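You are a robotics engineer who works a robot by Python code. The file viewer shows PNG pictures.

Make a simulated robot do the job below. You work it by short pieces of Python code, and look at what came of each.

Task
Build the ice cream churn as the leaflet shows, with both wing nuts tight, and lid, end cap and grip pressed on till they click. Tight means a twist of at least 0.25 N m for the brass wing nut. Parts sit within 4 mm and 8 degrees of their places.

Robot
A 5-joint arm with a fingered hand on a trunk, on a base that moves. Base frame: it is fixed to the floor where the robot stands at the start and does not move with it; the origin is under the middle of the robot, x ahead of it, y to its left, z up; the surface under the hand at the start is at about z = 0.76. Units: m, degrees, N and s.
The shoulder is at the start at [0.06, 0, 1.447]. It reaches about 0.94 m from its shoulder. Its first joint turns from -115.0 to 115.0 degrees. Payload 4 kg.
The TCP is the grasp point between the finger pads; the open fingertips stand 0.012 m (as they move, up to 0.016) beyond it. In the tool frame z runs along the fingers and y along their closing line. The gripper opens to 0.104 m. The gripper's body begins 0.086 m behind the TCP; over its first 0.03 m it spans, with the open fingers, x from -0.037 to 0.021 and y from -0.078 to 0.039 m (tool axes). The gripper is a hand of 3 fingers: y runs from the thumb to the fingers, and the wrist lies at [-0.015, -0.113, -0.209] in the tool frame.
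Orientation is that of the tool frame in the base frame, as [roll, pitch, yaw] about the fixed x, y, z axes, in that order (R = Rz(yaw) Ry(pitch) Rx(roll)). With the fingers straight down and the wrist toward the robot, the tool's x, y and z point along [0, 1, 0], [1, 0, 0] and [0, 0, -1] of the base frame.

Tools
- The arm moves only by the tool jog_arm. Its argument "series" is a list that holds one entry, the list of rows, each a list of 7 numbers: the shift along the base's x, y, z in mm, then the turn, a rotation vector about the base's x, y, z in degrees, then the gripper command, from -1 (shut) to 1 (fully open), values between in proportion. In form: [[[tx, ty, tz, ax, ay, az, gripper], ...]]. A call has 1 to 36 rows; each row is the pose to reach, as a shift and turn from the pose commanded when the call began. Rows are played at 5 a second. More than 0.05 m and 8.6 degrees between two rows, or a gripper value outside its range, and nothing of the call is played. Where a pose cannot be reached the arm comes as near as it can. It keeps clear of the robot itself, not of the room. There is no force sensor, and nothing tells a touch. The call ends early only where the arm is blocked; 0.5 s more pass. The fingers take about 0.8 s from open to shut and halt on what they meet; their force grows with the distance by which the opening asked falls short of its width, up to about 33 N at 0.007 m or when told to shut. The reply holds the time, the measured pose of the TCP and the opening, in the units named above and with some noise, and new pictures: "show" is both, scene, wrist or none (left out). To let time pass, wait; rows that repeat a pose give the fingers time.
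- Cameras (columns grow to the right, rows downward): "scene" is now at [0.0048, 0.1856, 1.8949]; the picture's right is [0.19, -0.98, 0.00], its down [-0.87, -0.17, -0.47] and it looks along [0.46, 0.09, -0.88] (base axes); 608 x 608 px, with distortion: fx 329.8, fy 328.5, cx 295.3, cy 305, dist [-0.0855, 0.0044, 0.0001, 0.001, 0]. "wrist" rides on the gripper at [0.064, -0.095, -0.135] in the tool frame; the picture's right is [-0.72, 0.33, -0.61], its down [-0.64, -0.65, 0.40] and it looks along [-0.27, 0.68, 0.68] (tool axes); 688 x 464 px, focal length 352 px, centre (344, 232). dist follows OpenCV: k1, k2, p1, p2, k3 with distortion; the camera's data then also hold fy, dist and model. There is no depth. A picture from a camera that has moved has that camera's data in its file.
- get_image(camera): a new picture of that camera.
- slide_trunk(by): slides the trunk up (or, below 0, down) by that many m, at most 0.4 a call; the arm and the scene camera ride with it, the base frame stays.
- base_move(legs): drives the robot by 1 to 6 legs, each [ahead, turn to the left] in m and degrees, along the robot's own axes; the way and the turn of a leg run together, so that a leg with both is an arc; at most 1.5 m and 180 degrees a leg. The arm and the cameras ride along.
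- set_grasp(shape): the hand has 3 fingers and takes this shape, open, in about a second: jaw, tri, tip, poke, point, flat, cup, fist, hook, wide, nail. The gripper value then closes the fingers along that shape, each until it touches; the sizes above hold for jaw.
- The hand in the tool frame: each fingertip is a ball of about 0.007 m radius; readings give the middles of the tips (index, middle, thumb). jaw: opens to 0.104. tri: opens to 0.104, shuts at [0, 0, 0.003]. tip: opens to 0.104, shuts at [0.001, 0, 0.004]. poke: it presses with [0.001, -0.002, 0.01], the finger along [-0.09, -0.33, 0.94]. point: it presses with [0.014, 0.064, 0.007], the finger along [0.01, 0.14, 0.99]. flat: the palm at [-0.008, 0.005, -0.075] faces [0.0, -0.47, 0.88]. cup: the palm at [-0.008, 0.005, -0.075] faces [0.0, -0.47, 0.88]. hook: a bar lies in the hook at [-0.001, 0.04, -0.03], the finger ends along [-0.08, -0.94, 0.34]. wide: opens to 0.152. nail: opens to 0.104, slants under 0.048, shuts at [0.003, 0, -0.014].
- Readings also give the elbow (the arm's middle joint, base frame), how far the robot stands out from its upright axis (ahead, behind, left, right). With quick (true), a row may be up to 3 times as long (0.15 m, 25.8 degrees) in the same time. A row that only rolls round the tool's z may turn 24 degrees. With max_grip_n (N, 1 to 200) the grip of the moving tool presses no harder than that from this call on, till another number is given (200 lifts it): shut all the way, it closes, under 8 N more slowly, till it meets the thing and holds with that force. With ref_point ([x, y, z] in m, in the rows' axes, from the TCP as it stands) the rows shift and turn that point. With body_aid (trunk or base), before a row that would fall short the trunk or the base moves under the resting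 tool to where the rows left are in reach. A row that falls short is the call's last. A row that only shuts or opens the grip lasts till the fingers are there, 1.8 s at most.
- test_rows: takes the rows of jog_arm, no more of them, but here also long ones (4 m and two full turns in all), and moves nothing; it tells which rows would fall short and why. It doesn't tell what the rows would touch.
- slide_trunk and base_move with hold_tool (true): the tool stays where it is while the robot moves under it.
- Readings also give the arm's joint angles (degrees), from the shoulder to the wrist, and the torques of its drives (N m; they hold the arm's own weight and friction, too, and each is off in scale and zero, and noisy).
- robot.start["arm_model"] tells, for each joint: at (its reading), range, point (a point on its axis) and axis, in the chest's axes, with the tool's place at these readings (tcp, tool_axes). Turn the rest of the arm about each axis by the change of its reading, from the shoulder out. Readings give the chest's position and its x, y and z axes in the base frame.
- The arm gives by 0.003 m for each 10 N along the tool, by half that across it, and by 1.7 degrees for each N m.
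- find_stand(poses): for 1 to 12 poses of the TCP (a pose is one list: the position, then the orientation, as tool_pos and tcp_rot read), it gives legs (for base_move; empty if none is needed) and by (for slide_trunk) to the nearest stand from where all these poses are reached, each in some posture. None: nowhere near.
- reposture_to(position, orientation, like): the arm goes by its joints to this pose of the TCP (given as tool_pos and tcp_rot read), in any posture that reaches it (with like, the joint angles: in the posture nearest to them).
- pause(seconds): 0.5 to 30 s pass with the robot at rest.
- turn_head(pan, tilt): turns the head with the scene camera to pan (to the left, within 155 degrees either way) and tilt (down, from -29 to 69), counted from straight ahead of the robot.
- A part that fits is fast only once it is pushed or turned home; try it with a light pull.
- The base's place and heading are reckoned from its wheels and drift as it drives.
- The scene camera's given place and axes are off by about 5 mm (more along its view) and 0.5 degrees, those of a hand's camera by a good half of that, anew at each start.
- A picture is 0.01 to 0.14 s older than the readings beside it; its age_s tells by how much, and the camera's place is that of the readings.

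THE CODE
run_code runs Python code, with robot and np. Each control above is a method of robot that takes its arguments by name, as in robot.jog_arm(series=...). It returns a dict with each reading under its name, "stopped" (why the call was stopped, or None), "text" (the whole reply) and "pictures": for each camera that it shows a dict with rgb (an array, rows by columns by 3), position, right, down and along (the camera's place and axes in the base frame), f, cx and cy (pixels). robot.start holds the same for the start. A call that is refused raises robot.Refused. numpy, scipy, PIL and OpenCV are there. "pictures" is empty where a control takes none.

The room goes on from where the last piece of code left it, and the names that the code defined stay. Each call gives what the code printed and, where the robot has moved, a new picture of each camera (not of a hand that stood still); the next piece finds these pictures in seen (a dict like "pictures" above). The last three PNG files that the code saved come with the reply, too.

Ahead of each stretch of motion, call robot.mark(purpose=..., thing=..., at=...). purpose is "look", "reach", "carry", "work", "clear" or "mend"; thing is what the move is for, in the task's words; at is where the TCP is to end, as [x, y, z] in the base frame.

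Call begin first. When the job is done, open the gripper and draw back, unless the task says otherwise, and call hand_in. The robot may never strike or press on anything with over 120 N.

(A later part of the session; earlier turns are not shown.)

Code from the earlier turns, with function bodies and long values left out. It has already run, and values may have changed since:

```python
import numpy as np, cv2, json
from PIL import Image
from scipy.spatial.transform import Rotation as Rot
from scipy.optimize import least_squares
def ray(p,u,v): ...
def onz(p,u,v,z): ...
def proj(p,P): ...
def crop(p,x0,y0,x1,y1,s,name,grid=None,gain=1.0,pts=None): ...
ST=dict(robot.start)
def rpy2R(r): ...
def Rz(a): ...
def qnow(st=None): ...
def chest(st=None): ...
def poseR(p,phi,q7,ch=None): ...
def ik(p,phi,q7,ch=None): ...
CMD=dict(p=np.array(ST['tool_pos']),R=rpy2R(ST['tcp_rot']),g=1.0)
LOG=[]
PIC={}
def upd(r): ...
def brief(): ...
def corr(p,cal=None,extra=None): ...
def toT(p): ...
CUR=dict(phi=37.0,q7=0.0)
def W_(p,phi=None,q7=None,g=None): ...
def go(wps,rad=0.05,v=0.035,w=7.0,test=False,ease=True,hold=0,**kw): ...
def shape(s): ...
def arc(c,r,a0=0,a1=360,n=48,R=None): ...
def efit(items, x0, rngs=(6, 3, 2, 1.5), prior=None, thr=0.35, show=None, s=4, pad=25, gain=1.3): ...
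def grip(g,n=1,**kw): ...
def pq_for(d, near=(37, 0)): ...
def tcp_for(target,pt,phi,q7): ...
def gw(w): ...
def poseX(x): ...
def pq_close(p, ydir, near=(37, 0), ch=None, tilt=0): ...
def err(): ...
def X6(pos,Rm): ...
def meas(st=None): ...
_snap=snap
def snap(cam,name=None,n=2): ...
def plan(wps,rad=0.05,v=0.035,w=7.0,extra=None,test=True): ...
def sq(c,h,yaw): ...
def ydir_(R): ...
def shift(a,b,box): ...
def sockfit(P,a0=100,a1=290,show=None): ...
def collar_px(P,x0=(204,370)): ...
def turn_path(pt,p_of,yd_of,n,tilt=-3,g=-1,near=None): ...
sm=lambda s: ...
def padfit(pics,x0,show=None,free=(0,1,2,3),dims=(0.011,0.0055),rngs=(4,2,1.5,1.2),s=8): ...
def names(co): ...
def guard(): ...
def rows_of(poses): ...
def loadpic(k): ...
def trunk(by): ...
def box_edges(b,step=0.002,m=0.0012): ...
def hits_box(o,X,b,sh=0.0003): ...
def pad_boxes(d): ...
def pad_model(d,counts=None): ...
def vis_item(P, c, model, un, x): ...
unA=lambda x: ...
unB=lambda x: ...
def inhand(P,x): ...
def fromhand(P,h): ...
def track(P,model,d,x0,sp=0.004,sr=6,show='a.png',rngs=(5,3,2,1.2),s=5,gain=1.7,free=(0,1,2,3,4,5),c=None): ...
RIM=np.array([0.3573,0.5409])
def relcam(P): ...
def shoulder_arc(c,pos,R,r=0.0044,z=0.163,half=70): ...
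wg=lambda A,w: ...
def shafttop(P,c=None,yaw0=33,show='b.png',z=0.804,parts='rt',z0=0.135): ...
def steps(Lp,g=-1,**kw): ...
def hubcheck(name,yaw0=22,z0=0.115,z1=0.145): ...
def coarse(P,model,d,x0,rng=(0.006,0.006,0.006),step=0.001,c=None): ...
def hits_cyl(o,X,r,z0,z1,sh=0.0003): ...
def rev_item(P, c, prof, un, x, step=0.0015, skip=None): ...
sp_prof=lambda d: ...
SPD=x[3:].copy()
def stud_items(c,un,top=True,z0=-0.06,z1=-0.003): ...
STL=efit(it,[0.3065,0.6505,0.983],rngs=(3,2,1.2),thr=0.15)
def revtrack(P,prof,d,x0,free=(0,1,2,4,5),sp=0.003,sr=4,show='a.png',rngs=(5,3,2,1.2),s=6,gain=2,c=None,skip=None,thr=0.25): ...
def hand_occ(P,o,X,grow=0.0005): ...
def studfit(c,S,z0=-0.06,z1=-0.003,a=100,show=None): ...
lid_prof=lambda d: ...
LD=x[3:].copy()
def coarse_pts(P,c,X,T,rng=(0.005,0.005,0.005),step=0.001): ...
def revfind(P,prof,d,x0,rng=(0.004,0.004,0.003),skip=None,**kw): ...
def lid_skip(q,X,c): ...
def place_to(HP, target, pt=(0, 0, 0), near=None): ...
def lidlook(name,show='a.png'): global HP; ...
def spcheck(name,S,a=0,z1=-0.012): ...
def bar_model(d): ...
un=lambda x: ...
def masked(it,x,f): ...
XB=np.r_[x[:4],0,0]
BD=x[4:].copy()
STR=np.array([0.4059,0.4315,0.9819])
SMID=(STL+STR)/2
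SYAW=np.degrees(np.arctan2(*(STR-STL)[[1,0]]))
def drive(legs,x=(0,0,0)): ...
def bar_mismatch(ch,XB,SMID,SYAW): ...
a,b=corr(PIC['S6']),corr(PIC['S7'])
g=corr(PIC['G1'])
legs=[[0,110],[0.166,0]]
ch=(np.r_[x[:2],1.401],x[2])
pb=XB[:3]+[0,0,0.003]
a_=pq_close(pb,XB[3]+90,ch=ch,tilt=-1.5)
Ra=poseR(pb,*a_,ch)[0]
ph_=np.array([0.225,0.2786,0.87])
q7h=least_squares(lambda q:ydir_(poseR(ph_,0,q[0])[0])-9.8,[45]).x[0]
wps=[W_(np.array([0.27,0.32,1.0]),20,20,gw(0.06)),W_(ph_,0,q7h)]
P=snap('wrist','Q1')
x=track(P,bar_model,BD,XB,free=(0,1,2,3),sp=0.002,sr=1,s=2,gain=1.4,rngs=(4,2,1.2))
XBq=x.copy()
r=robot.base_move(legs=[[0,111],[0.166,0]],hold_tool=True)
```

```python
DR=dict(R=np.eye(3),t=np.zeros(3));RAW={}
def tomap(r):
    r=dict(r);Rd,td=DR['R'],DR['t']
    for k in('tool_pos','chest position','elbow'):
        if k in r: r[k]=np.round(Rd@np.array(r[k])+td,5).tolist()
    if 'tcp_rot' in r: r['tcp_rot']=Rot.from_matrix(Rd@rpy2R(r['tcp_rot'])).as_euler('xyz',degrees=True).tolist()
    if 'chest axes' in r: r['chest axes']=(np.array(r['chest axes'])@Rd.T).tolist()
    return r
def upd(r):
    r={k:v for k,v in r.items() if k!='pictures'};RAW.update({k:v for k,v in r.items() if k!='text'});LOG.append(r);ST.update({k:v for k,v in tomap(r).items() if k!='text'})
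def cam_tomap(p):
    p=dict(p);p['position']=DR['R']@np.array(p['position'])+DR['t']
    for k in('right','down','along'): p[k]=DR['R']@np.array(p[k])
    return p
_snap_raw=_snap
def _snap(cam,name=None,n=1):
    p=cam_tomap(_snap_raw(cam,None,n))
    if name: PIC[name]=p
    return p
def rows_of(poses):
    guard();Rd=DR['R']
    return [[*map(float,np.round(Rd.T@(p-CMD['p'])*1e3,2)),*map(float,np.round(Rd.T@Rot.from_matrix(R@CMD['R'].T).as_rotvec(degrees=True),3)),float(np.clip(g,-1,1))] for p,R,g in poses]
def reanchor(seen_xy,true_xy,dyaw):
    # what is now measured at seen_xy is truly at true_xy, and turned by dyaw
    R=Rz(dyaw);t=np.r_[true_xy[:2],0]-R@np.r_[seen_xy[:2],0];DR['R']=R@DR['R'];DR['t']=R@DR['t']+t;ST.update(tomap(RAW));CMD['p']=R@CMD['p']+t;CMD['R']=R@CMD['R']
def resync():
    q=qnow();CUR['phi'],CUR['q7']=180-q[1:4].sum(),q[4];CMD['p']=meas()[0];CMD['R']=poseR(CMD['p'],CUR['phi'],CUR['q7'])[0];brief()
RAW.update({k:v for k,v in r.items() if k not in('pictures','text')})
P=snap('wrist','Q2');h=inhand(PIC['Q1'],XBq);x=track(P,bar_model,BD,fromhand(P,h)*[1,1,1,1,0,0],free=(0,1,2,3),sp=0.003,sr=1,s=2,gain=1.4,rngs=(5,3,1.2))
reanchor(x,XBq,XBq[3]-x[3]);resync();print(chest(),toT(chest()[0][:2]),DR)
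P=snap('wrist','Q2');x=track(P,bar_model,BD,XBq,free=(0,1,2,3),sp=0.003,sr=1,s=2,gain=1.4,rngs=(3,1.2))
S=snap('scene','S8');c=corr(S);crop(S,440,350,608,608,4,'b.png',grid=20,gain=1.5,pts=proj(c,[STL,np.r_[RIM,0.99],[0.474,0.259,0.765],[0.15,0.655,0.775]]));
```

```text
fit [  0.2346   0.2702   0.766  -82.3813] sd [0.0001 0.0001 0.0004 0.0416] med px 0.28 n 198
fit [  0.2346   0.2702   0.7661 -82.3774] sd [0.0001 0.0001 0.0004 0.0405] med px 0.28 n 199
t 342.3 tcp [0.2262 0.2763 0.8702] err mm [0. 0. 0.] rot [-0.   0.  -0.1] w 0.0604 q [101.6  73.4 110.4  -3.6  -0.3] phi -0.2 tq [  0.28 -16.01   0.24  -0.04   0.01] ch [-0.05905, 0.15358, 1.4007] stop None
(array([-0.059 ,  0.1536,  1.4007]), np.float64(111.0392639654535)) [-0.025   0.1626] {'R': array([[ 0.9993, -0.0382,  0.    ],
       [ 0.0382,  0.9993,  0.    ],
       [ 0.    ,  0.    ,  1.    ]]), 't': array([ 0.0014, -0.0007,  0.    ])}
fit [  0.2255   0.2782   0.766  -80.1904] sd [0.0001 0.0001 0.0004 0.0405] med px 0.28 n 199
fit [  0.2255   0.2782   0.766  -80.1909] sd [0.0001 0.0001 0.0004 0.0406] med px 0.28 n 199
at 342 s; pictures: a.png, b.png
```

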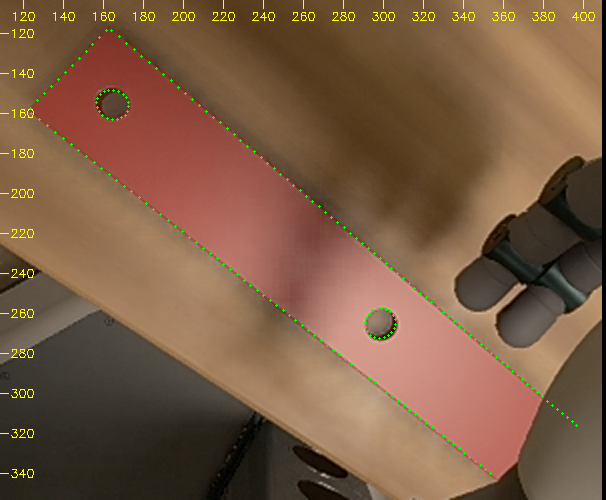

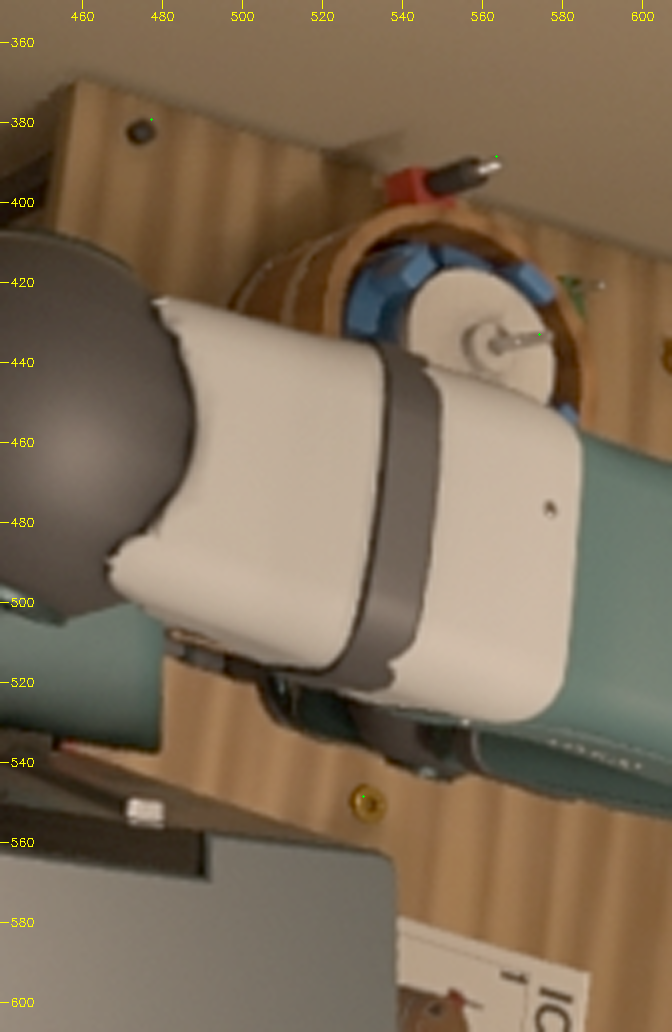

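```python
GB=np.array([-0.002,-0.0005,0.0035])
tgt=np.r_[x[:2],0.7595+0.0075]
ph,q7=pq_close(tgt,x[3]+90,near=(38,0),tilt=-1.2);pg=tcp_for(tgt,GB,ph,q7);pa=pg+[0,0,0.025];print(ph,q7,poseR(pg,ph,q7)[0].T@[0,0,-1],ik(pg,ph,q7))
wps=[W_(pa+[0,0,0.025],ph,q7,gw(0.053)),W_(pa)];rows=plan(wps,rad=0.02,v=0.03,w=7)
go(wps,rad=0.02,v=0.03,w=7)
P=snap('wrist','Q3');x=track(P,bar_model,BD,x,free=(0,1,2,3),sp=0.002,sr=1,s=2,gain=1.4,rngs=(4,2,1.2));print(ST['fingertips'])
```

```text
38.19731320343945 0.0722735689312564 [-0.0009 -0.0209  0.9998] [100.8125  99.418  108.4391 -66.0544   0.0723]
{'table': (24, 7, 8)}
8 rows; every row is in reach
t 344.3 tcp [0.2264 0.2809 0.7952] err mm [ 0.8  0.7 -0.3] rot [ 0.2 -0.  -0.4] w 0.0532 q [100.9  95.5 113.3 -67.1   0.4] phi 38.3 tq [  0.24 -14.74   3.2   -0.85   0.08] ch [-0.05884, 0.15319, 1.4006] stop None
fit [  0.2256   0.2781   0.7689 -80.2983] sd [0.0001 0.0001 0.0001 0.0301] med px 0.14 n 208
fit [  0.2256   0.2781   0.7689 -80.2994] sd [0.0001 0.0001 0.0001 0.0301] med px 0.14 n 208
[[0.0048, 0.0324, 0.004], [-0.0108, 0.0338, 0.004], [-0.0004, -0.0355, 0.0027]]
at 344 s; pictures: scene, wrist, a.png
```

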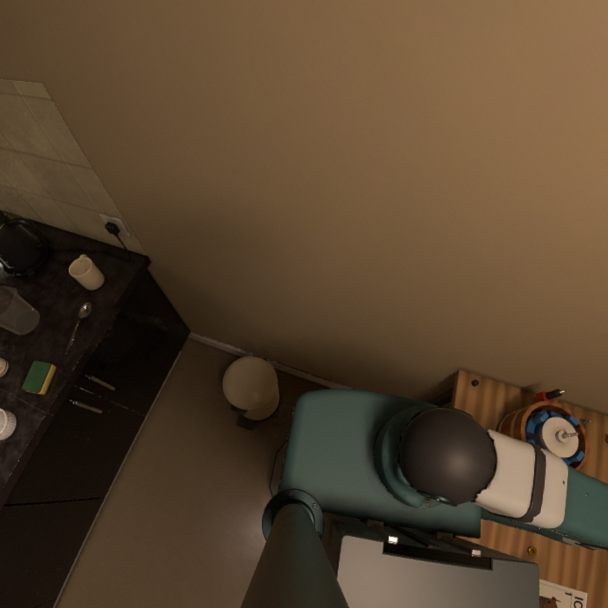

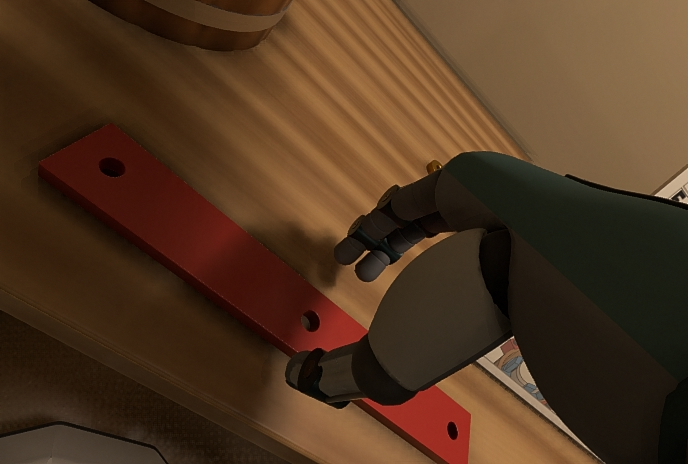

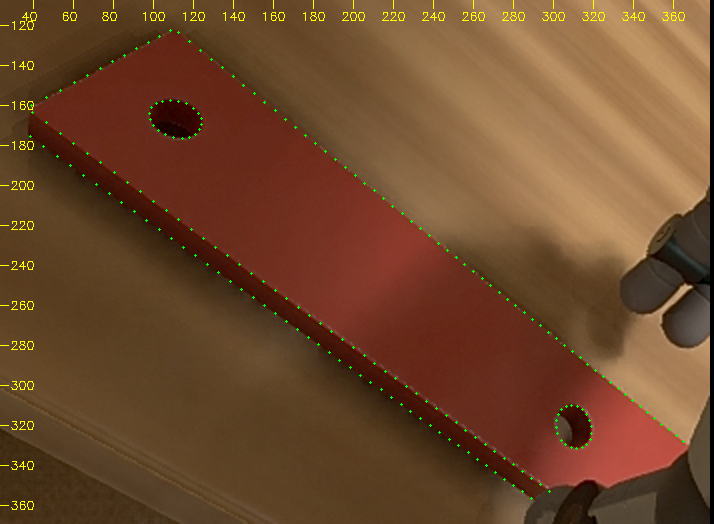

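```python
HMASK=np.zeros((464,688),np.uint8)
cv2.fillPoly(HMASK,[np.array([(688,464),(597,464),(560,428),(530,385),(509,332),(470,358),(430,384),(412,408),(385,410),(360,392),(351,350),(366,333),(368,300),(380,270),(405,243),(436,228),(436,178),(446,157),(465,148),(500,152),(565,173),(600,180),(688,202)],np.int32)],1)
def hand_occ(P,o,X,grow=0.0005):
    if 'tp' not in P: return np.zeros(len(X),bool)
    ft=np.array(P['st']['fingertips']);t=ft[2];h=-t[1];Sx=[]
    L=[(t+[0,-0.001,0],0.0075,t+[0,-0.012,-0.014],0.009,4),(t+[0,-0.012,-0.014],0.008,[0,-0.036-0.45*h,-0.045],0.011,5)]
    for f in ft[:2]:
        if f[2]>-0.025: L+=[(f,0.007,[f[0],0.02+0.62*f[1],-0.035],0.009,5),([f[0],0.02+0.62*f[1],-0.035],0.009,[f[0],0.028,-0.08],0.011,5)]
    for a,ra,b,rb,n in L:
        for s in np.linspace(0,1,n): Sx.append([*(np.array(a)+(np.array(b)-a)*s),ra+(rb-ra)*s+grow])
    Sx=np.array(Sx);C=Sx[:,:3]@P['tR'].T+P['tp'];D=X-o;Ln=np.linalg.norm(D,axis=1);D=D/Ln[:,None];tt=D@(C-o).T
    dist=np.sqrt(np.maximum(((C-o)**2).sum(1)[None]-tt**2,0));uv=np.round(proj(corr(P),X)).astype(int)
    return ((dist<Sx[:,3])&(tt<Ln[:,None]+0.002)).any(1)|((HMASK[uv[:,1].clip(0,463),uv[:,0].clip(0,687)]>0)&(Ln>0.13))
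y=np.r_[x[:4],0,0,BD];y[8]=0.008;un=lambda y:(*poseX(y[:6]),y[6:])
for k in range(3): y=efit([vis_item(P,corr(P),bar_model,un,y)],y,rngs=(3,2) if k==0 else (1.5,1.2),show='a.png',s=3,pad=8,gain=1.6,prior=lambda y:[(y[9]-0.1207)/0.0001,y[4]/0.003,y[5]/0.003])
BD=y[6:].copy();x=y[:6].copy()
```

```text
fit [  0.2251   0.2784   0.7696 -80.2247   0.0026   0.0002   0.1377   0.019    0.0092   0.1207   0.005    0.0058] sd [0.0001 0.0001 0.0001 0.0423 0.0013 0.0015 0.0001 0.     0.0001 0.0001 0.0001 0.0001] med px 0.12 n 276
fit [  0.2251   0.2785   0.7695 -80.2238   0.0027   0.0002   0.1376   0.019    0.0092   0.1207   0.005    0.0058] sd [0.0001 0.0001 0.0001 0.0409 0.0012 0.0015 0.0001 0.     0.0001 0.     0.     0.0001] med px 0.11 n 275
fit [  0.2251   0.2785   0.7695 -80.224    0.0026   0.0002   0.1376   0.019    0.0092   0.1207   0.005    0.0058] sd [0.0001 0.0001 0.0001 0.0409 0.0012 0.0015 0.0001 0.     0.0001 0.0001 0.     0.0001] med px 0.11 n 275
at 344 s; pictures: a.png
```

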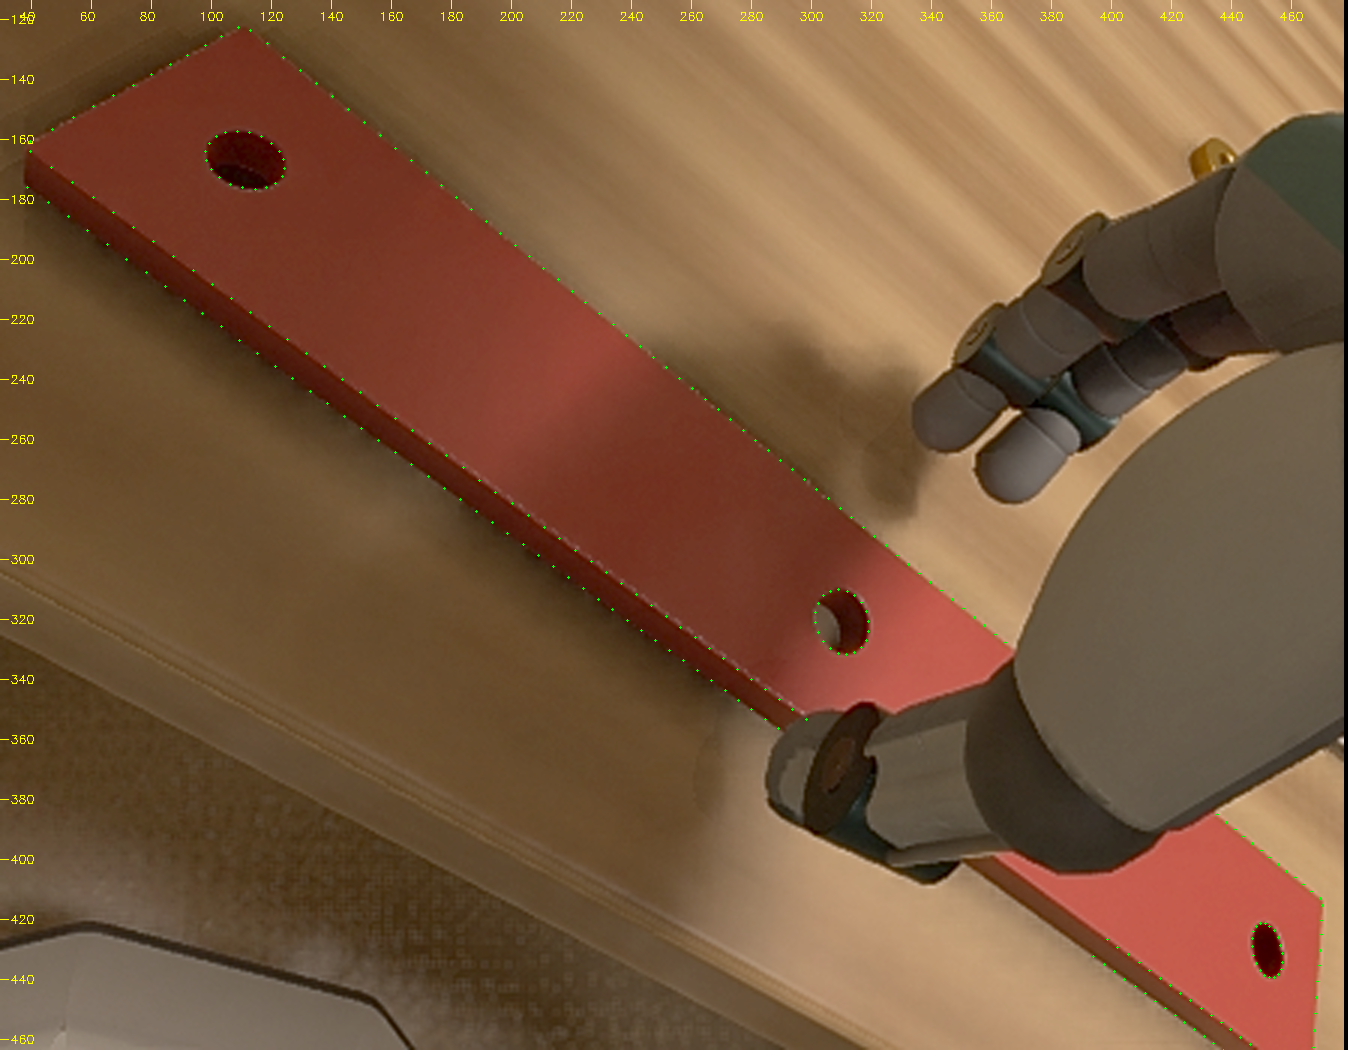

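```python
pg=tcp_for(np.r_[x[:2],0.7603+0.0078],GB,ph,q7);d=pg-P['tp'];print(pg,d)
q0_=CMD['p'].copy();steps([q0_+d*[0.8,0.8,0.25],q0_+d*[1,1,0.65],q0_+d*[1,1,0.9],q0_+d],g=CMD['g'])
P=snap('wrist','Q4');x=track(P,bar_model,BD,x,free=(0,1,2,3),sp=0.002,sr=1,show=None,rngs=(4,2,1.2));h=inhand(P,x);print('bar in tool',h[0],ST['fingertips'])
assert abs(h[0][0]+0.002)<0.003 and h[0][2]<0.0042
grip(-1,max_grip_n=12);print(ST['fingertips'])
P=snap('wrist','Q5');xg=track(P,bar_model,BD,x,sp=0.003,sr=3,s=3,gain=1.6,rngs=(7,4,2,1.2));HP=inhand(P,xg);print(HP[0])
```

```text
[0.2252 0.2805 0.7716] [-0.0014 -0.0003 -0.024 ]
t 345.5 tcp [0.2256 0.2808 0.7731] err mm [1.4 0.8 1.6] rot [ 0.2  0.2 -0.3] w 0.0533 q [100.8  99.  109.  -66.1   0.4] phi 38.1 tq [  0.24 -12.82   3.49  -0.43  -0.02] ch [-0.05903, 0.15308, 1.4007] stop None
fit [  0.2255   0.2787   0.7698 -80.1492] sd [0.     0.     0.0001 0.0144] med px 0.11 n 294
fit [  0.2255   0.2787   0.7698 -80.1494] sd [0.     0.     0.0001 0.0144] med px 0.11 n 294
bar in tool [-0.0022 -0.0001  0.003 ] [[0.0048, 0.0324, 0.004], [-0.0108, 0.0338, 0.004], [-0.0004, -0.0355, 0.0027]]
t 347.6 tcp [0.2238 0.2804 0.7729] err mm [-0.4  0.4  1.4] rot [ 0.2  0.3 -0.3] w 0.0333 q [100.8  99.  109.1 -66.1   0.4] phi 38.0 tq [  0.54 -14.18   1.49  -0.86   0.05] ch [-0.05933, 0.15307, 1.4006] stop None
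[[0.0062, 0.0238, 0.0042], [-0.0106, 0.0238, 0.0039], [-0.0001, -0.0235, 0.0032]]
fit [  0.2227   0.2782   0.7698 -80.4906   0.004   -0.0008] sd [0.     0.0001 0.0001 0.0338 0.0008 0.0023] med px 0.11 n 274
fit [  0.2227   0.2782   0.7698 -80.4896   0.004   -0.0005] sd [0.     0.0001 0.0001 0.0337 0.0008 0.0023] med px 0.10 n 279
[-0.0023 -0.0012  0.0028]
at 348 s; pictures: scene, wrist, a.png
```

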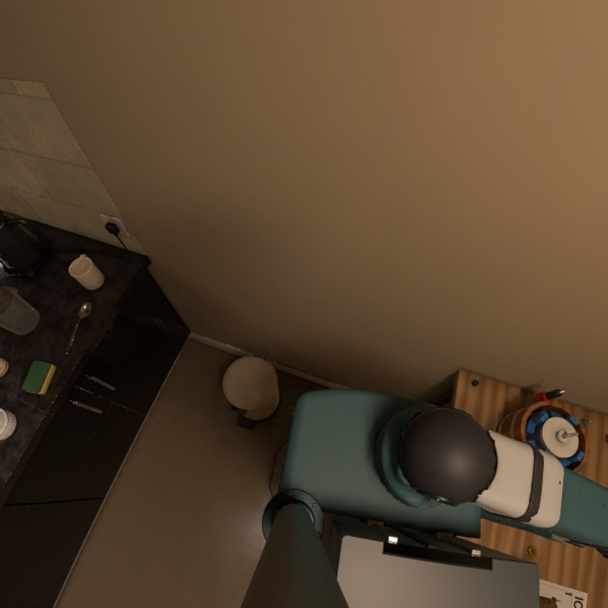

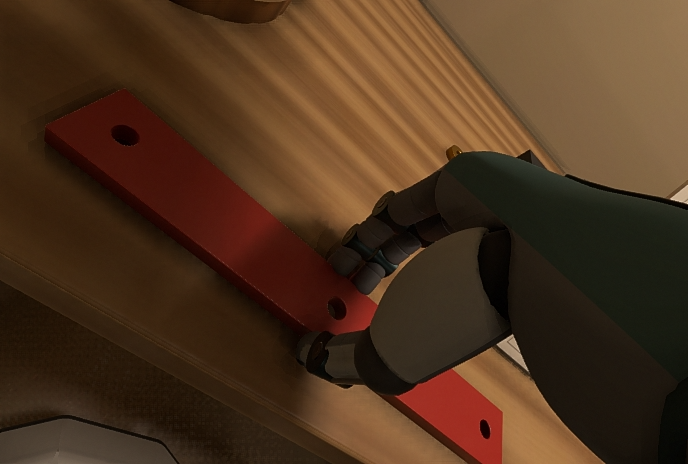

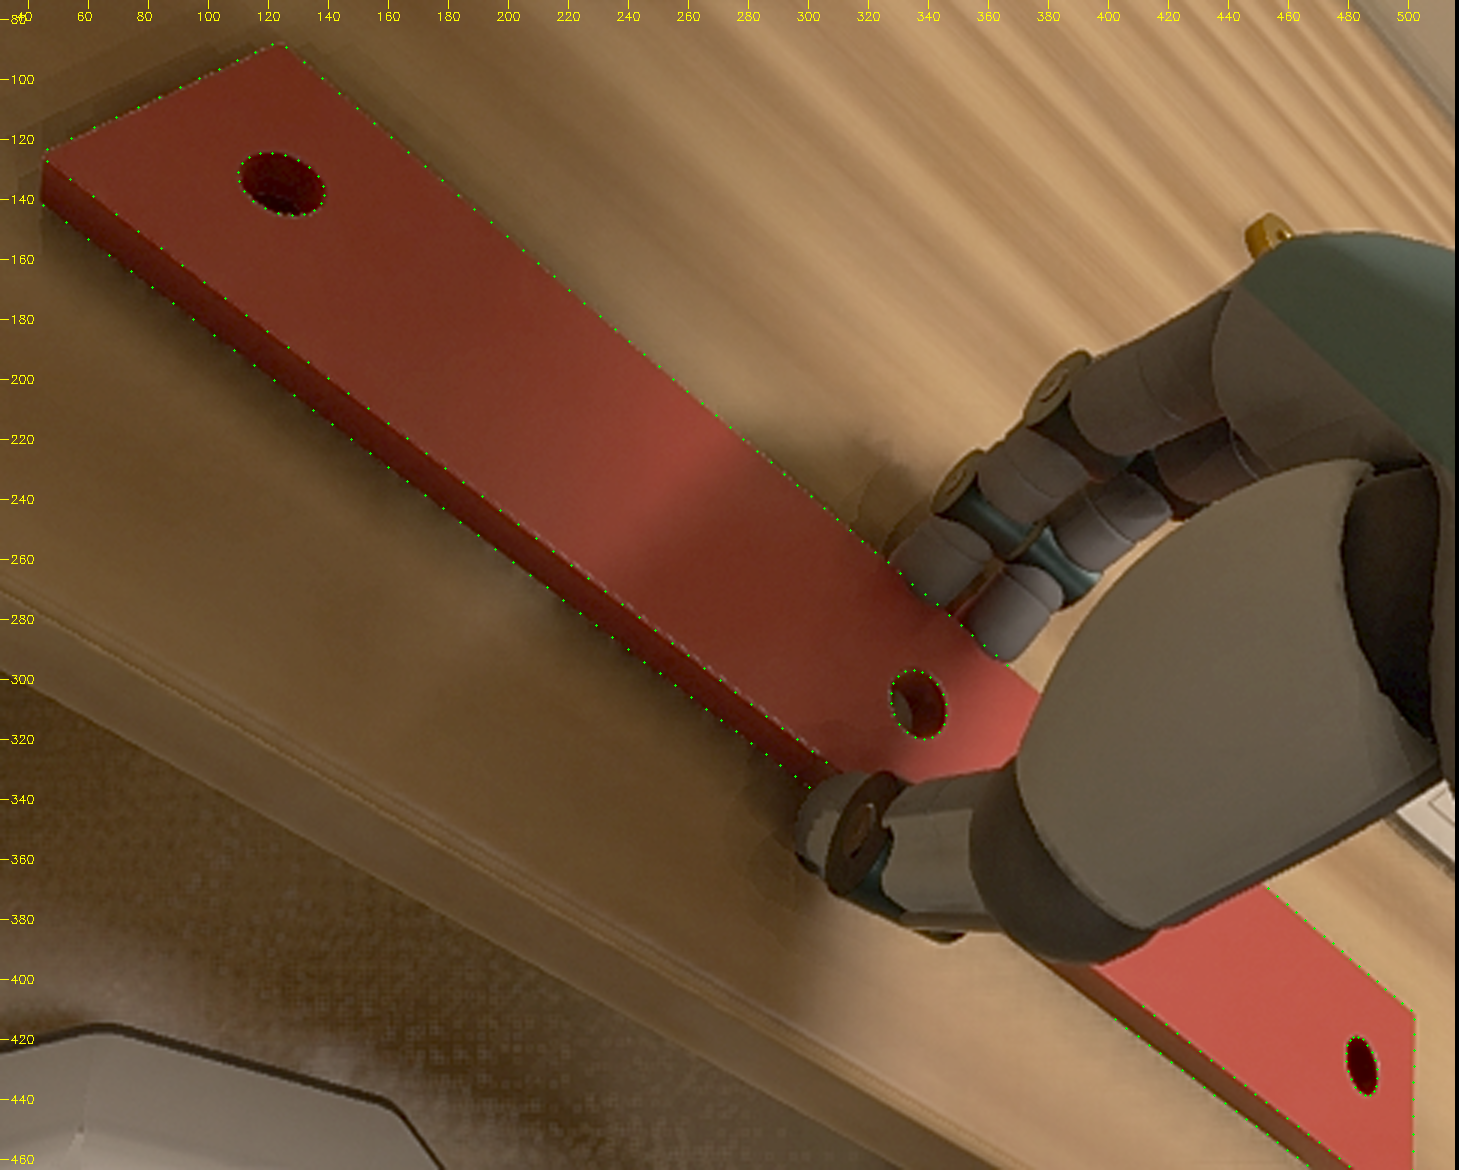

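```python
robot.mark(purpose='carry',thing='bar',at=[0.3563,0.5415,0.965])
q0_=CMD['p'].copy();steps([q0_+[0,0,z] for z in(0.002,0.005,0.010,0.016)])
def barlook(name,show='a.png',rngs=(7,4,2,1.2),s=2):
    global HP
    P=snap('wrist',name);x=track(P,bar_model,BD,fromhand(P,HP),sp=0.003,sr=3,s=s,gain=1.6,rngs=rngs,show=show);h=inhand(P,x)
    print('bar',np.round(x[:3],4),'yaw %.2f'%x[3],'tilt along/across',np.round(np.degrees(Rz(-x[3])[:2,:2]@x[4:6]),2),'slip',np.round((h[0]-HP[0])*1e3,1),np.round(Rot.from_matrix(h[1]@HP[1].T).as_rotvec(degrees=True),2),ST['fingertips']);HP=h;return P,x
P,xg=barlook('Q6')
```

```text
t 348.9 tcp [0.2238 0.2801 0.787 ] err mm [-0.4  0.1 -0.5] rot [ 0.1 -0.1 -0.4] w 0.0323 q [100.9  97.  111.9 -67.2   0.3] phi 38.3 tq [  0.11 -15.43   3.44  -0.99   0.07] ch [-0.05874, 0.15329, 1.4006] stop None
fit [  0.2233   0.2776   0.7839 -80.6917   0.0212  -0.0035] sd [0.     0.0001 0.0001 0.0344 0.0008 0.0022] med px 0.12 n 279
fit [  0.2233   0.2776   0.7839 -80.6917   0.0212  -0.0034] sd [0.     0.0001 0.0001 0.0344 0.0008 0.0022] med px 0.12 n 278
bar [0.2233 0.2776 0.7839] yaw -80.69 tilt along/across [0.39 1.16] slip [0.  0.2 0.2] [0.   1.01 0.18] [[0.0062, 0.0238, 0.0042], [-0.0106, 0.0238, 0.0039], [-0.0001, -0.0235, 0.0032]]
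at 349 s; pictures: scene, wrist, a.png
```

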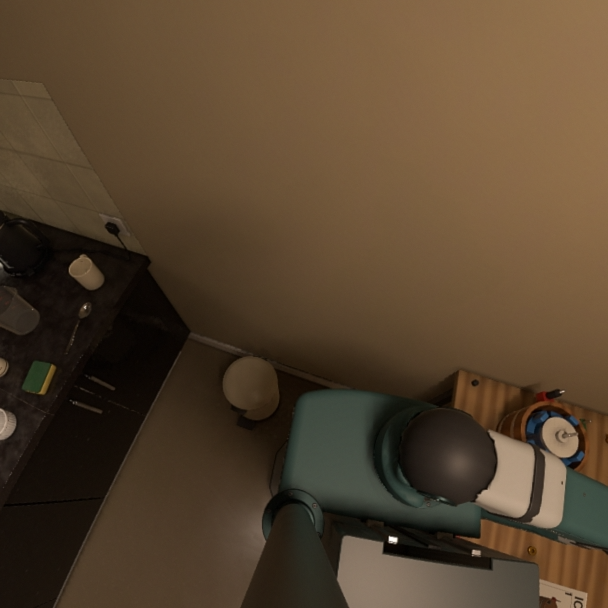

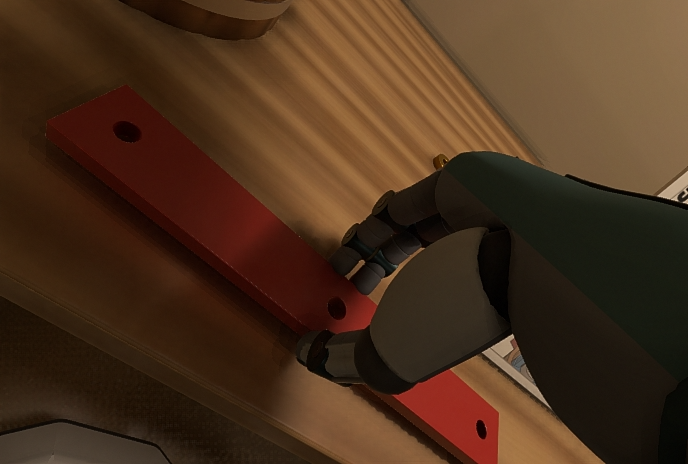

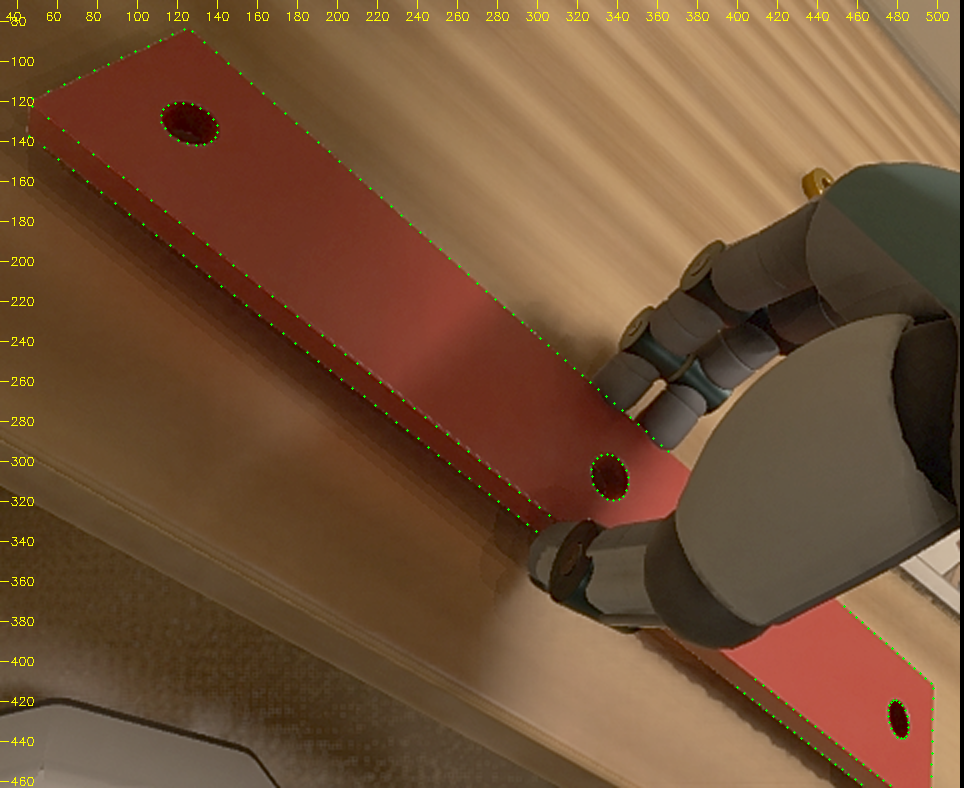

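```python
ph,q7=pq_for(-HP[1][:,2],(CUR['phi'],CUR['q7']));print(ph,q7)
c0,h0=chest();u=np.array([np.cos(np.radians(h0)),np.sin(np.radians(h0)),0])
def bar_pose(target,ph,q7,ch=None):
    p=np.array(target,float)
    for i in range(6): R=poseR(p,ph,q7,ch)[0];p=np.array(target)-R@HP[0]
    return p,X6(p+R@HP[0],R@HP[1])
tg=np.r_[SMID[:2],1.03]
dd=least_squares(lambda d:bar_pose(tg,ph,q7,(c0+u*d[0],h0))[1][3]-SYAW,[0.1]).x[0];print('drive',dd,'axis T',toT((c0+u*dd)[:2]))
pT=bar_pose(tg,ph,q7,(c0+u*dd,h0))[0];p1=pT-u*dd;print(pT,p1)
ex=np.array([[*(HP[0]+HP[1]@[a,b,-0.0045]),0.008] for a in np.linspace(-0.132,0.132,15) for b in(-0.013,0.013)])
wps=[W_(CMD['p']+[0.01,0,0.12],ph,q7),np.array([0.30,0.33,1.035]),p1]
rows=plan(wps,rad=0.06,v=0.032,extra=ex)
```

```text
37.896931080561615 -1.6074568357626748
drive 0.11820010405178676 axis T [-0.0427  0.2791]
[0.3562 0.544  1.0331] [0.3987 0.4337 1.0331]
{'table': (22, 0, 55), 'leaflet': (45, 0, 56), 'stud R': (35, 13, 42), 'shaft': (22, 13, 30)}
14 rows; every row is in reach
at 349 s; pictures: scene, wrist
```

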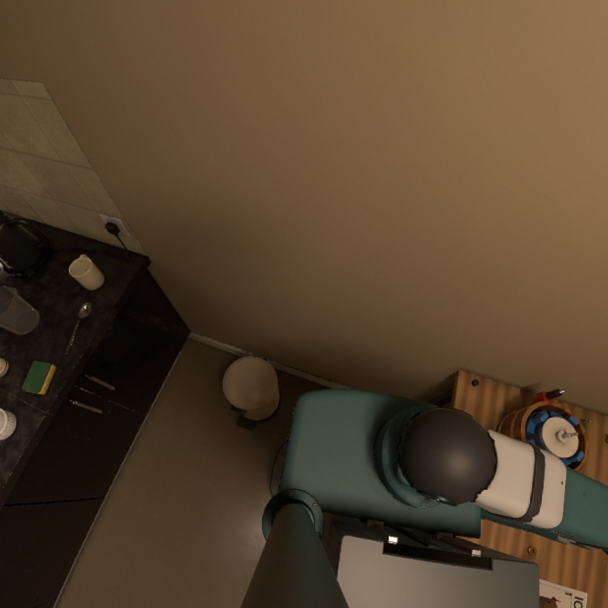

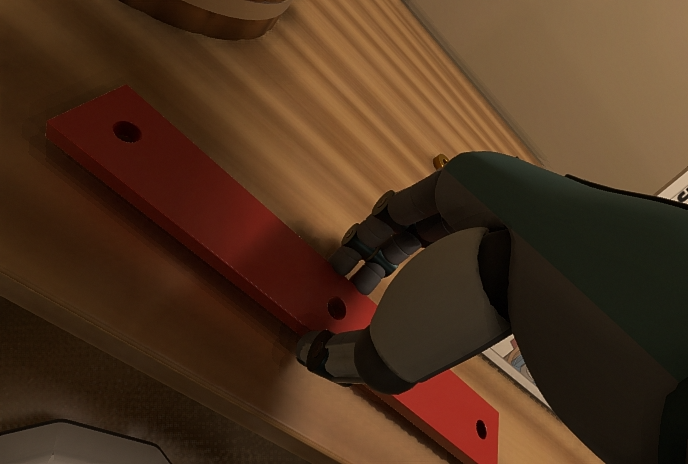

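```python
go(wps,rad=0.06,v=0.032)
P,xg=barlook('Q7')
c=corr(PIC['S8']);print('bin',[toT(onz(c,u_,v_,z)[:2]) for u_,v_,z in[(250,381,0.35),(223,381,0.35),(279,400,0.0),(252,426,0.03)]])
def studs_in(P,show='b.png',z0=-0.022):
    c=corr(P);out=[]
    for S in(STL,STR):
        uv=proj(c,[S,S+[0,0,z0]]);ok=(uv>5).all() and (uv[:,0]<683).all() and (uv[:,1]<459).all()
        out.append(studfit(c,S,z0=z0,a=180,show=show) if ok else None)
    return out
ims=[];c=corr(P)
for S in(STL,STR,np.r_[RIM,0.985]):
    uv=proj(c,S)[0].astype(int);print(uv);x0,y0=np.clip(uv-40,0,[608,384]);ims.append(crop(P,x0,y0,x0+80,y0+80,5,None,grid=10,gain=1.5,pts=proj(c,arc(S,0.004,n=12)[0])))
Image.fromarray(np.hstack(ims)).save('b.png')
```

```text
t 352.2 tcp [0.3965 0.4329 1.0339] err mm [-2.1 -0.8  0.8] rot [-0.1 -0.   0. ] w 0.0322 q [ 87.5  52.4 114.2 -24.5  -1.7] phi 37.9 tq [  0.13 -17.78  -2.79  -1.04   0.01] ch [-0.05874, 0.15329, 1.4006] stop None
fit [  0.3966   0.4307   1.0307 -65.9048  -0.0002  -0.0002] sd [0.     0.0001 0.0001 0.0342 0.001  0.0022] med px 0.08 n 278
fit [  0.3966   0.4307   1.0307 -65.905   -0.0002  -0.0002] sd [0.     0.0001 0.0001 0.0342 0.001  0.0022] med px 0.08 n 278
bar [0.3966 0.4307 1.0307] yaw -65.90 tilt along/across [ 0.01 -0.01] slip [0.  0.4 0.5] [-0.01  0.08  0.25] [[0.0062, 0.0238, 0.0042], [-0.0106, 0.0238, 0.0039], [-0.0001, -0.0235, 0.0032]]
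bin [array([-0.5223,  0.4331]), array([-0.6392,  0.39  ]), array([-0.4036,  0.4576]), array([-0.4855,  0.2758])]
[-122  -12]
[295 319]
[128 181]
at 352 s; pictures: scene, wrist, a.png, b.png
```

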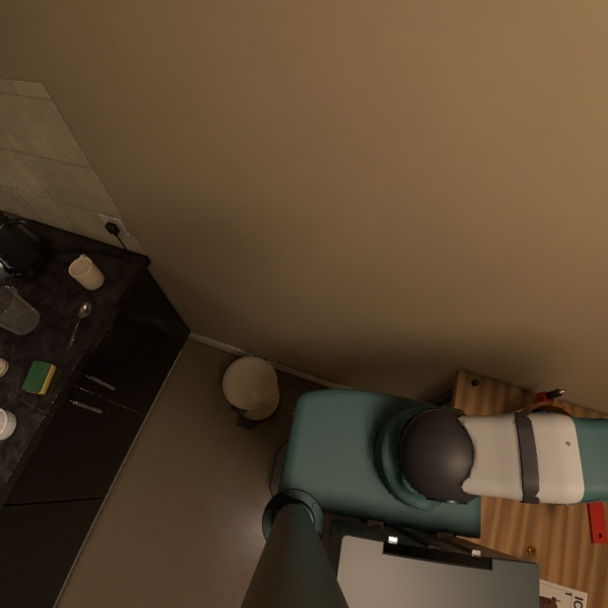

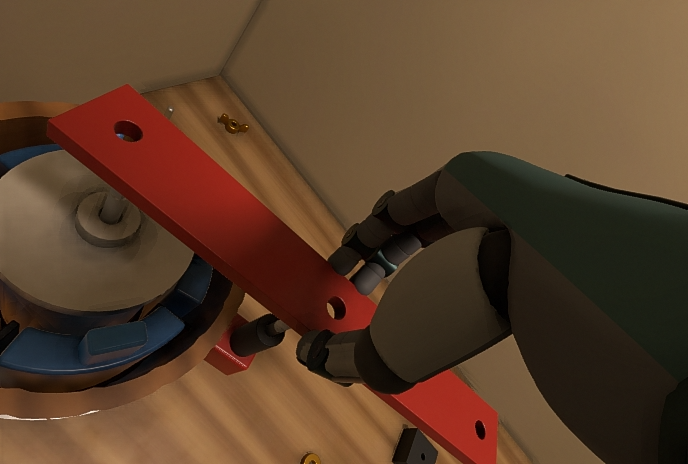

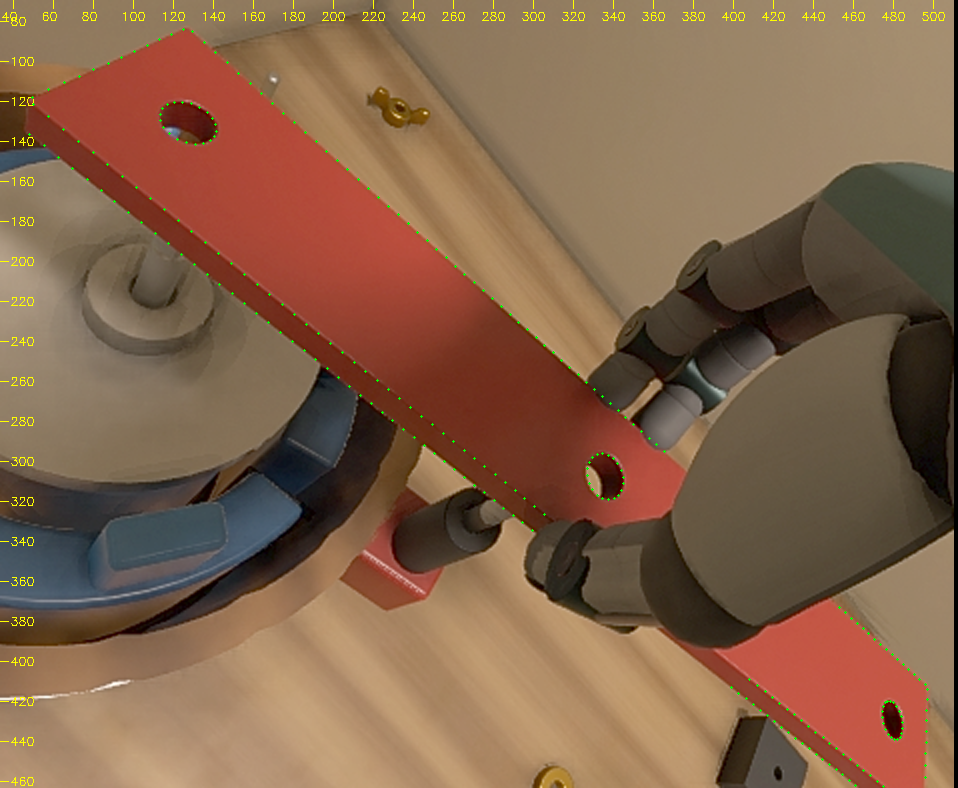

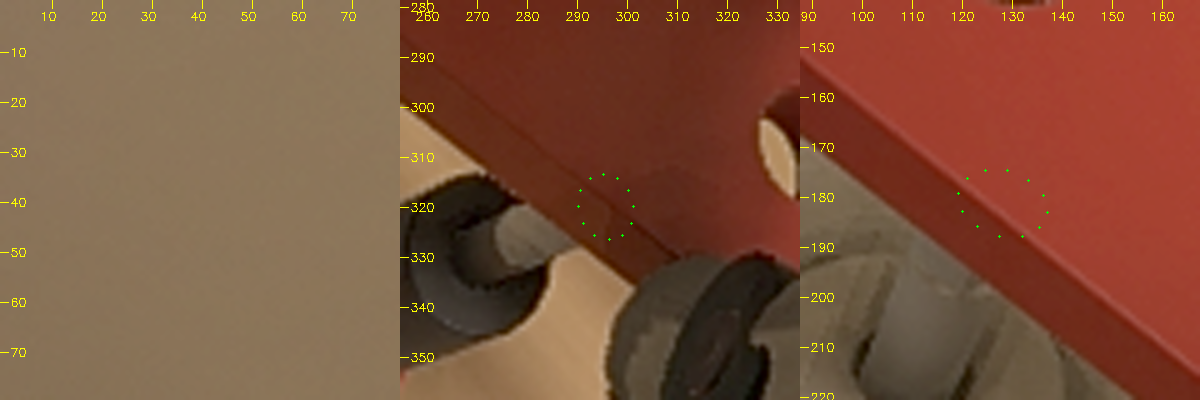

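```python
import inspect
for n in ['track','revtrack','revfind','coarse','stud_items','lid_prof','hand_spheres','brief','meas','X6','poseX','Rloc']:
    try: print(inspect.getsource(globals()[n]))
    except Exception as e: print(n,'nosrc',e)
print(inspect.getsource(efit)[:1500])
print(SPD,LD,BD,HP, list(PIC.keys())[-30:])
Image.fromarray(PIC['Q7']['rgb']).save('a.png')
```

```text
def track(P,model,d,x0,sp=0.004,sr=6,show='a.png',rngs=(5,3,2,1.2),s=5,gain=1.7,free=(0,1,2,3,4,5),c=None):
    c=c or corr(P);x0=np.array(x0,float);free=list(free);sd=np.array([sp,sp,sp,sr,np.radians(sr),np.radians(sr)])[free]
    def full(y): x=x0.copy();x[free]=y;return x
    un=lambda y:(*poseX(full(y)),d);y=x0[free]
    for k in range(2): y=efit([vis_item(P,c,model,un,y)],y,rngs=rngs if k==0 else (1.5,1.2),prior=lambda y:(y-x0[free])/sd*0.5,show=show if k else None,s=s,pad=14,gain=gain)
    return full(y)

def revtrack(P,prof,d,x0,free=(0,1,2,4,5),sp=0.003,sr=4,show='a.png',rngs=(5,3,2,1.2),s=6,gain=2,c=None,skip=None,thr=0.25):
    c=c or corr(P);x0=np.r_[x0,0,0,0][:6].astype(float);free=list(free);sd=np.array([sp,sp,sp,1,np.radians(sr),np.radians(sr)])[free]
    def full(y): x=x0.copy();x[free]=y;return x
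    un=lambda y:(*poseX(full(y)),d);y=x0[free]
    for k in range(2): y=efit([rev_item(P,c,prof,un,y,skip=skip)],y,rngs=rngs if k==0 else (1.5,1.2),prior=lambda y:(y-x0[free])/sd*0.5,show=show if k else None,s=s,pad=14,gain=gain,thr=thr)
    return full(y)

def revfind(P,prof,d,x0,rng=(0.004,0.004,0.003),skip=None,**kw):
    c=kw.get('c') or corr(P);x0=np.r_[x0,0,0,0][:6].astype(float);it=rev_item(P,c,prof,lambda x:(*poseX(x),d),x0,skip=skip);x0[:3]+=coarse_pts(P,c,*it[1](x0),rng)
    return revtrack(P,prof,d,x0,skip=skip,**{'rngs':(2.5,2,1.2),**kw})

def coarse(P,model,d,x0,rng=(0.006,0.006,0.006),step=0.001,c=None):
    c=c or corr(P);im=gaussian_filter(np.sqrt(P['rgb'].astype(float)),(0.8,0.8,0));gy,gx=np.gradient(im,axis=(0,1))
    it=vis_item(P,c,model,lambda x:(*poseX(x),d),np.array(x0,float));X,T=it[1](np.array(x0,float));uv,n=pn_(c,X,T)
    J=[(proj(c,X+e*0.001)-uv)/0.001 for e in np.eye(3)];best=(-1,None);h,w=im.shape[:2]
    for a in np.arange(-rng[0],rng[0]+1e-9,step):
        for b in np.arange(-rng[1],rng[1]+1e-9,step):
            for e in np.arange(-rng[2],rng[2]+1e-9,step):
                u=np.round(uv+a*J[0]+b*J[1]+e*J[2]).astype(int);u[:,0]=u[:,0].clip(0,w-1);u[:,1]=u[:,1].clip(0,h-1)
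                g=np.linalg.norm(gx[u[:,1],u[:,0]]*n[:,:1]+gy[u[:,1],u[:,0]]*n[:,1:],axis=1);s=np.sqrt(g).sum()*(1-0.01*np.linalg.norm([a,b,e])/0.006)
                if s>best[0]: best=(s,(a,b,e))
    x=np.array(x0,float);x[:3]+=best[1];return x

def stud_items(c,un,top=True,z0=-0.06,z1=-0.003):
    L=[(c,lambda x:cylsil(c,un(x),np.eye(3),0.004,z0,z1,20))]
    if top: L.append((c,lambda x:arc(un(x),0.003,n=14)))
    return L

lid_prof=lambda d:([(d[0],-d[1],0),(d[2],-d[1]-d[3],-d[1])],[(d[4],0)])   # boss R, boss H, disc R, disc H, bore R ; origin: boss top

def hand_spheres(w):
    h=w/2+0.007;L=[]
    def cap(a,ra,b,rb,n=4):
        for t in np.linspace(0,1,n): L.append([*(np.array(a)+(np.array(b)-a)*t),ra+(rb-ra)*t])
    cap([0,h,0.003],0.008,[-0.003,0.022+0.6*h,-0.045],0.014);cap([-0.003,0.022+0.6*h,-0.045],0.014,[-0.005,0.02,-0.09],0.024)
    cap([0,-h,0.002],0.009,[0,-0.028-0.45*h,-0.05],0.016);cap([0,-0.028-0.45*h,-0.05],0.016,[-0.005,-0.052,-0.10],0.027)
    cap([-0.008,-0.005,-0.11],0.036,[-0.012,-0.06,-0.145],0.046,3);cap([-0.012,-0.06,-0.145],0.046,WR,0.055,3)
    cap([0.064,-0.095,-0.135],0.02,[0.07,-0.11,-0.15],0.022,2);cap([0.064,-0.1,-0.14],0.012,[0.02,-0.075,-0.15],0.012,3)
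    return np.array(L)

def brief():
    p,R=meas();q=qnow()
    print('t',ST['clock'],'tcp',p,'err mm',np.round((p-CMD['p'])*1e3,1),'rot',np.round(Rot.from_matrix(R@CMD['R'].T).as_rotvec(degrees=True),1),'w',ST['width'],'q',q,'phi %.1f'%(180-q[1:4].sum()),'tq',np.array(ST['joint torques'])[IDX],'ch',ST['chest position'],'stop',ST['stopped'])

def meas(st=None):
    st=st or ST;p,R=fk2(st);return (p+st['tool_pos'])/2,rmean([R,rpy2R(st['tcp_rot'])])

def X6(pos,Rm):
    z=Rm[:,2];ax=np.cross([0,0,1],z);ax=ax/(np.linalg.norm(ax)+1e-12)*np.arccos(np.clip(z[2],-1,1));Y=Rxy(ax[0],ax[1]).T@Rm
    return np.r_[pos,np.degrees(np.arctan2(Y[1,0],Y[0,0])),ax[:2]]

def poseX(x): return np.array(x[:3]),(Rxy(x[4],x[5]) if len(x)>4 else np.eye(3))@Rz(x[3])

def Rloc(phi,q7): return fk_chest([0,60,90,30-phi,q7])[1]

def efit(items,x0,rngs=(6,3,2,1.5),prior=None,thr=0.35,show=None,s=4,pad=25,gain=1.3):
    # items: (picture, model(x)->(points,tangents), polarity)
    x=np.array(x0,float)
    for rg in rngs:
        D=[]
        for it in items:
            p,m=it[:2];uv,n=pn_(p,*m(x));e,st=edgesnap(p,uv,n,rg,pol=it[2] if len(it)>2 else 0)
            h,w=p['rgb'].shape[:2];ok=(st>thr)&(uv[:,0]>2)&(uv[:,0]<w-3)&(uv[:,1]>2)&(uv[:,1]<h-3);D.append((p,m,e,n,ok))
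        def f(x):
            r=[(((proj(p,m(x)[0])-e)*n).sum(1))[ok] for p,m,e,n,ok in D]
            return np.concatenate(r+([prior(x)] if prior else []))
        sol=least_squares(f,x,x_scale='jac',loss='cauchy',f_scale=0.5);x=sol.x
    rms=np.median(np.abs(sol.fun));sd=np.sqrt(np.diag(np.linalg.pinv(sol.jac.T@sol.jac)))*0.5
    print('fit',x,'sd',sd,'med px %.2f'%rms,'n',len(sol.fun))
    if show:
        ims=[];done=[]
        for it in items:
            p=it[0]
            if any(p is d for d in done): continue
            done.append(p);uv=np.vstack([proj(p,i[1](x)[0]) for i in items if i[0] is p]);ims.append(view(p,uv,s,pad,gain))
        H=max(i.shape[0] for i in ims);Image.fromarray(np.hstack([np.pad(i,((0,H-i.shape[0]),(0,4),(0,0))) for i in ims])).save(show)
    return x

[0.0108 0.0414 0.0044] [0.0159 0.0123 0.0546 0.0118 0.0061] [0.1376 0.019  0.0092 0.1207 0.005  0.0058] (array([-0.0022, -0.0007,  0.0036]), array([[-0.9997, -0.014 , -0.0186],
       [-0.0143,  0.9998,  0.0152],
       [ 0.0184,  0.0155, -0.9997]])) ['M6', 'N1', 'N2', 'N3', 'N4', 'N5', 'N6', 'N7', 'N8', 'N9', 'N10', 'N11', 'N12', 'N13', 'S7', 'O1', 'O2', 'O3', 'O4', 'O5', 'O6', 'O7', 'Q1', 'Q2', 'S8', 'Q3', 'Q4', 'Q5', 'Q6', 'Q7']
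at 352 s; pictures: a.png
```

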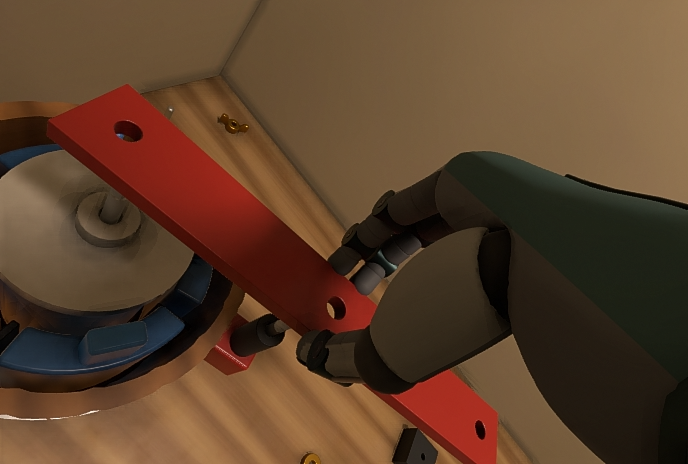

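```python
robot.mark(purpose='carry',thing='red bar',at=[0.356,0.542,1.033])
c0,h0=chest()
r=robot.base_move(legs=[[0.118,0]]);print(r['text'][:400]);upd(r)
c1,h1=chest();Rd_=Rz(h1-h0);CMD['p']=c1+Rd_@(CMD['p']-c0);CMD['R']=Rd_@CMD['R'];print(c0,h0,c1,h1);brief()
P,xb=barlook('Q8',s=2)
```

```text
clock: 353.9
tool_pos: [0.3746, 0.5274, 1.033]
tcp_rot: [179.0, 1.1, 112.6]
width: 0.0325
shape: jaw
fingertips: [[0.0059, 0.024, 0.0032], [-0.01, 0.0239, 0.0045], [-0.0001, -0.0235, 0.0032]]
joint angles: [87.5, 52.5, 0.0, 114.2, 0.0, -24.7, -1.7]
joint torques: [-0.35, -18.65, 0.1, -2.7, 0.07, -1.05, 0.1]
elbow: [0.1598, 0.4316, 1.5769]
trunk travel left (down, up): [-0.913, 0.077]
robot x, y, h
[-0.0587  0.1533  1.4006] 111.0392639654535 [-0.1006  0.2622  1.401 ] 110.96136891861697
t 353.9 tcp [0.3556 0.5412 1.0335] err mm [-1.6 -0.7  0. ] rot [-0.  -0.1  0. ] w 0.0325 q [ 87.5  52.5 114.2 -24.7  -1.7] phi 38.0 tq [ -0.35 -18.65  -2.7   -1.05   0.1 ] ch [-0.10063, 0.26217, 1.401] stop None
fit [  0.3556   0.5391   1.0301 -66.2561   0.0036  -0.0106] sd [0.     0.0001 0.0001 0.0336 0.001  0.0022] med px 0.08 n 276
fit [  0.3556   0.5391   1.0301 -66.2561   0.0036  -0.0106] sd [0.     0.0001 0.0001 0.0336 0.001  0.0022] med px 0.08 n 276
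bar [0.3556 0.5391 1.0301] yaw -66.26 tilt along/across [ 0.64 -0.05] slip [ 0.1 -0.2 -0.1] [-0.48 -0.1   0.26] [[0.0059, 0.024, 0.0032], [-0.01, 0.0239, 0.0045], [-0.0001, -0.0235, 0.0032]]
at 354 s; pictures: scene, wrist, a.png
```

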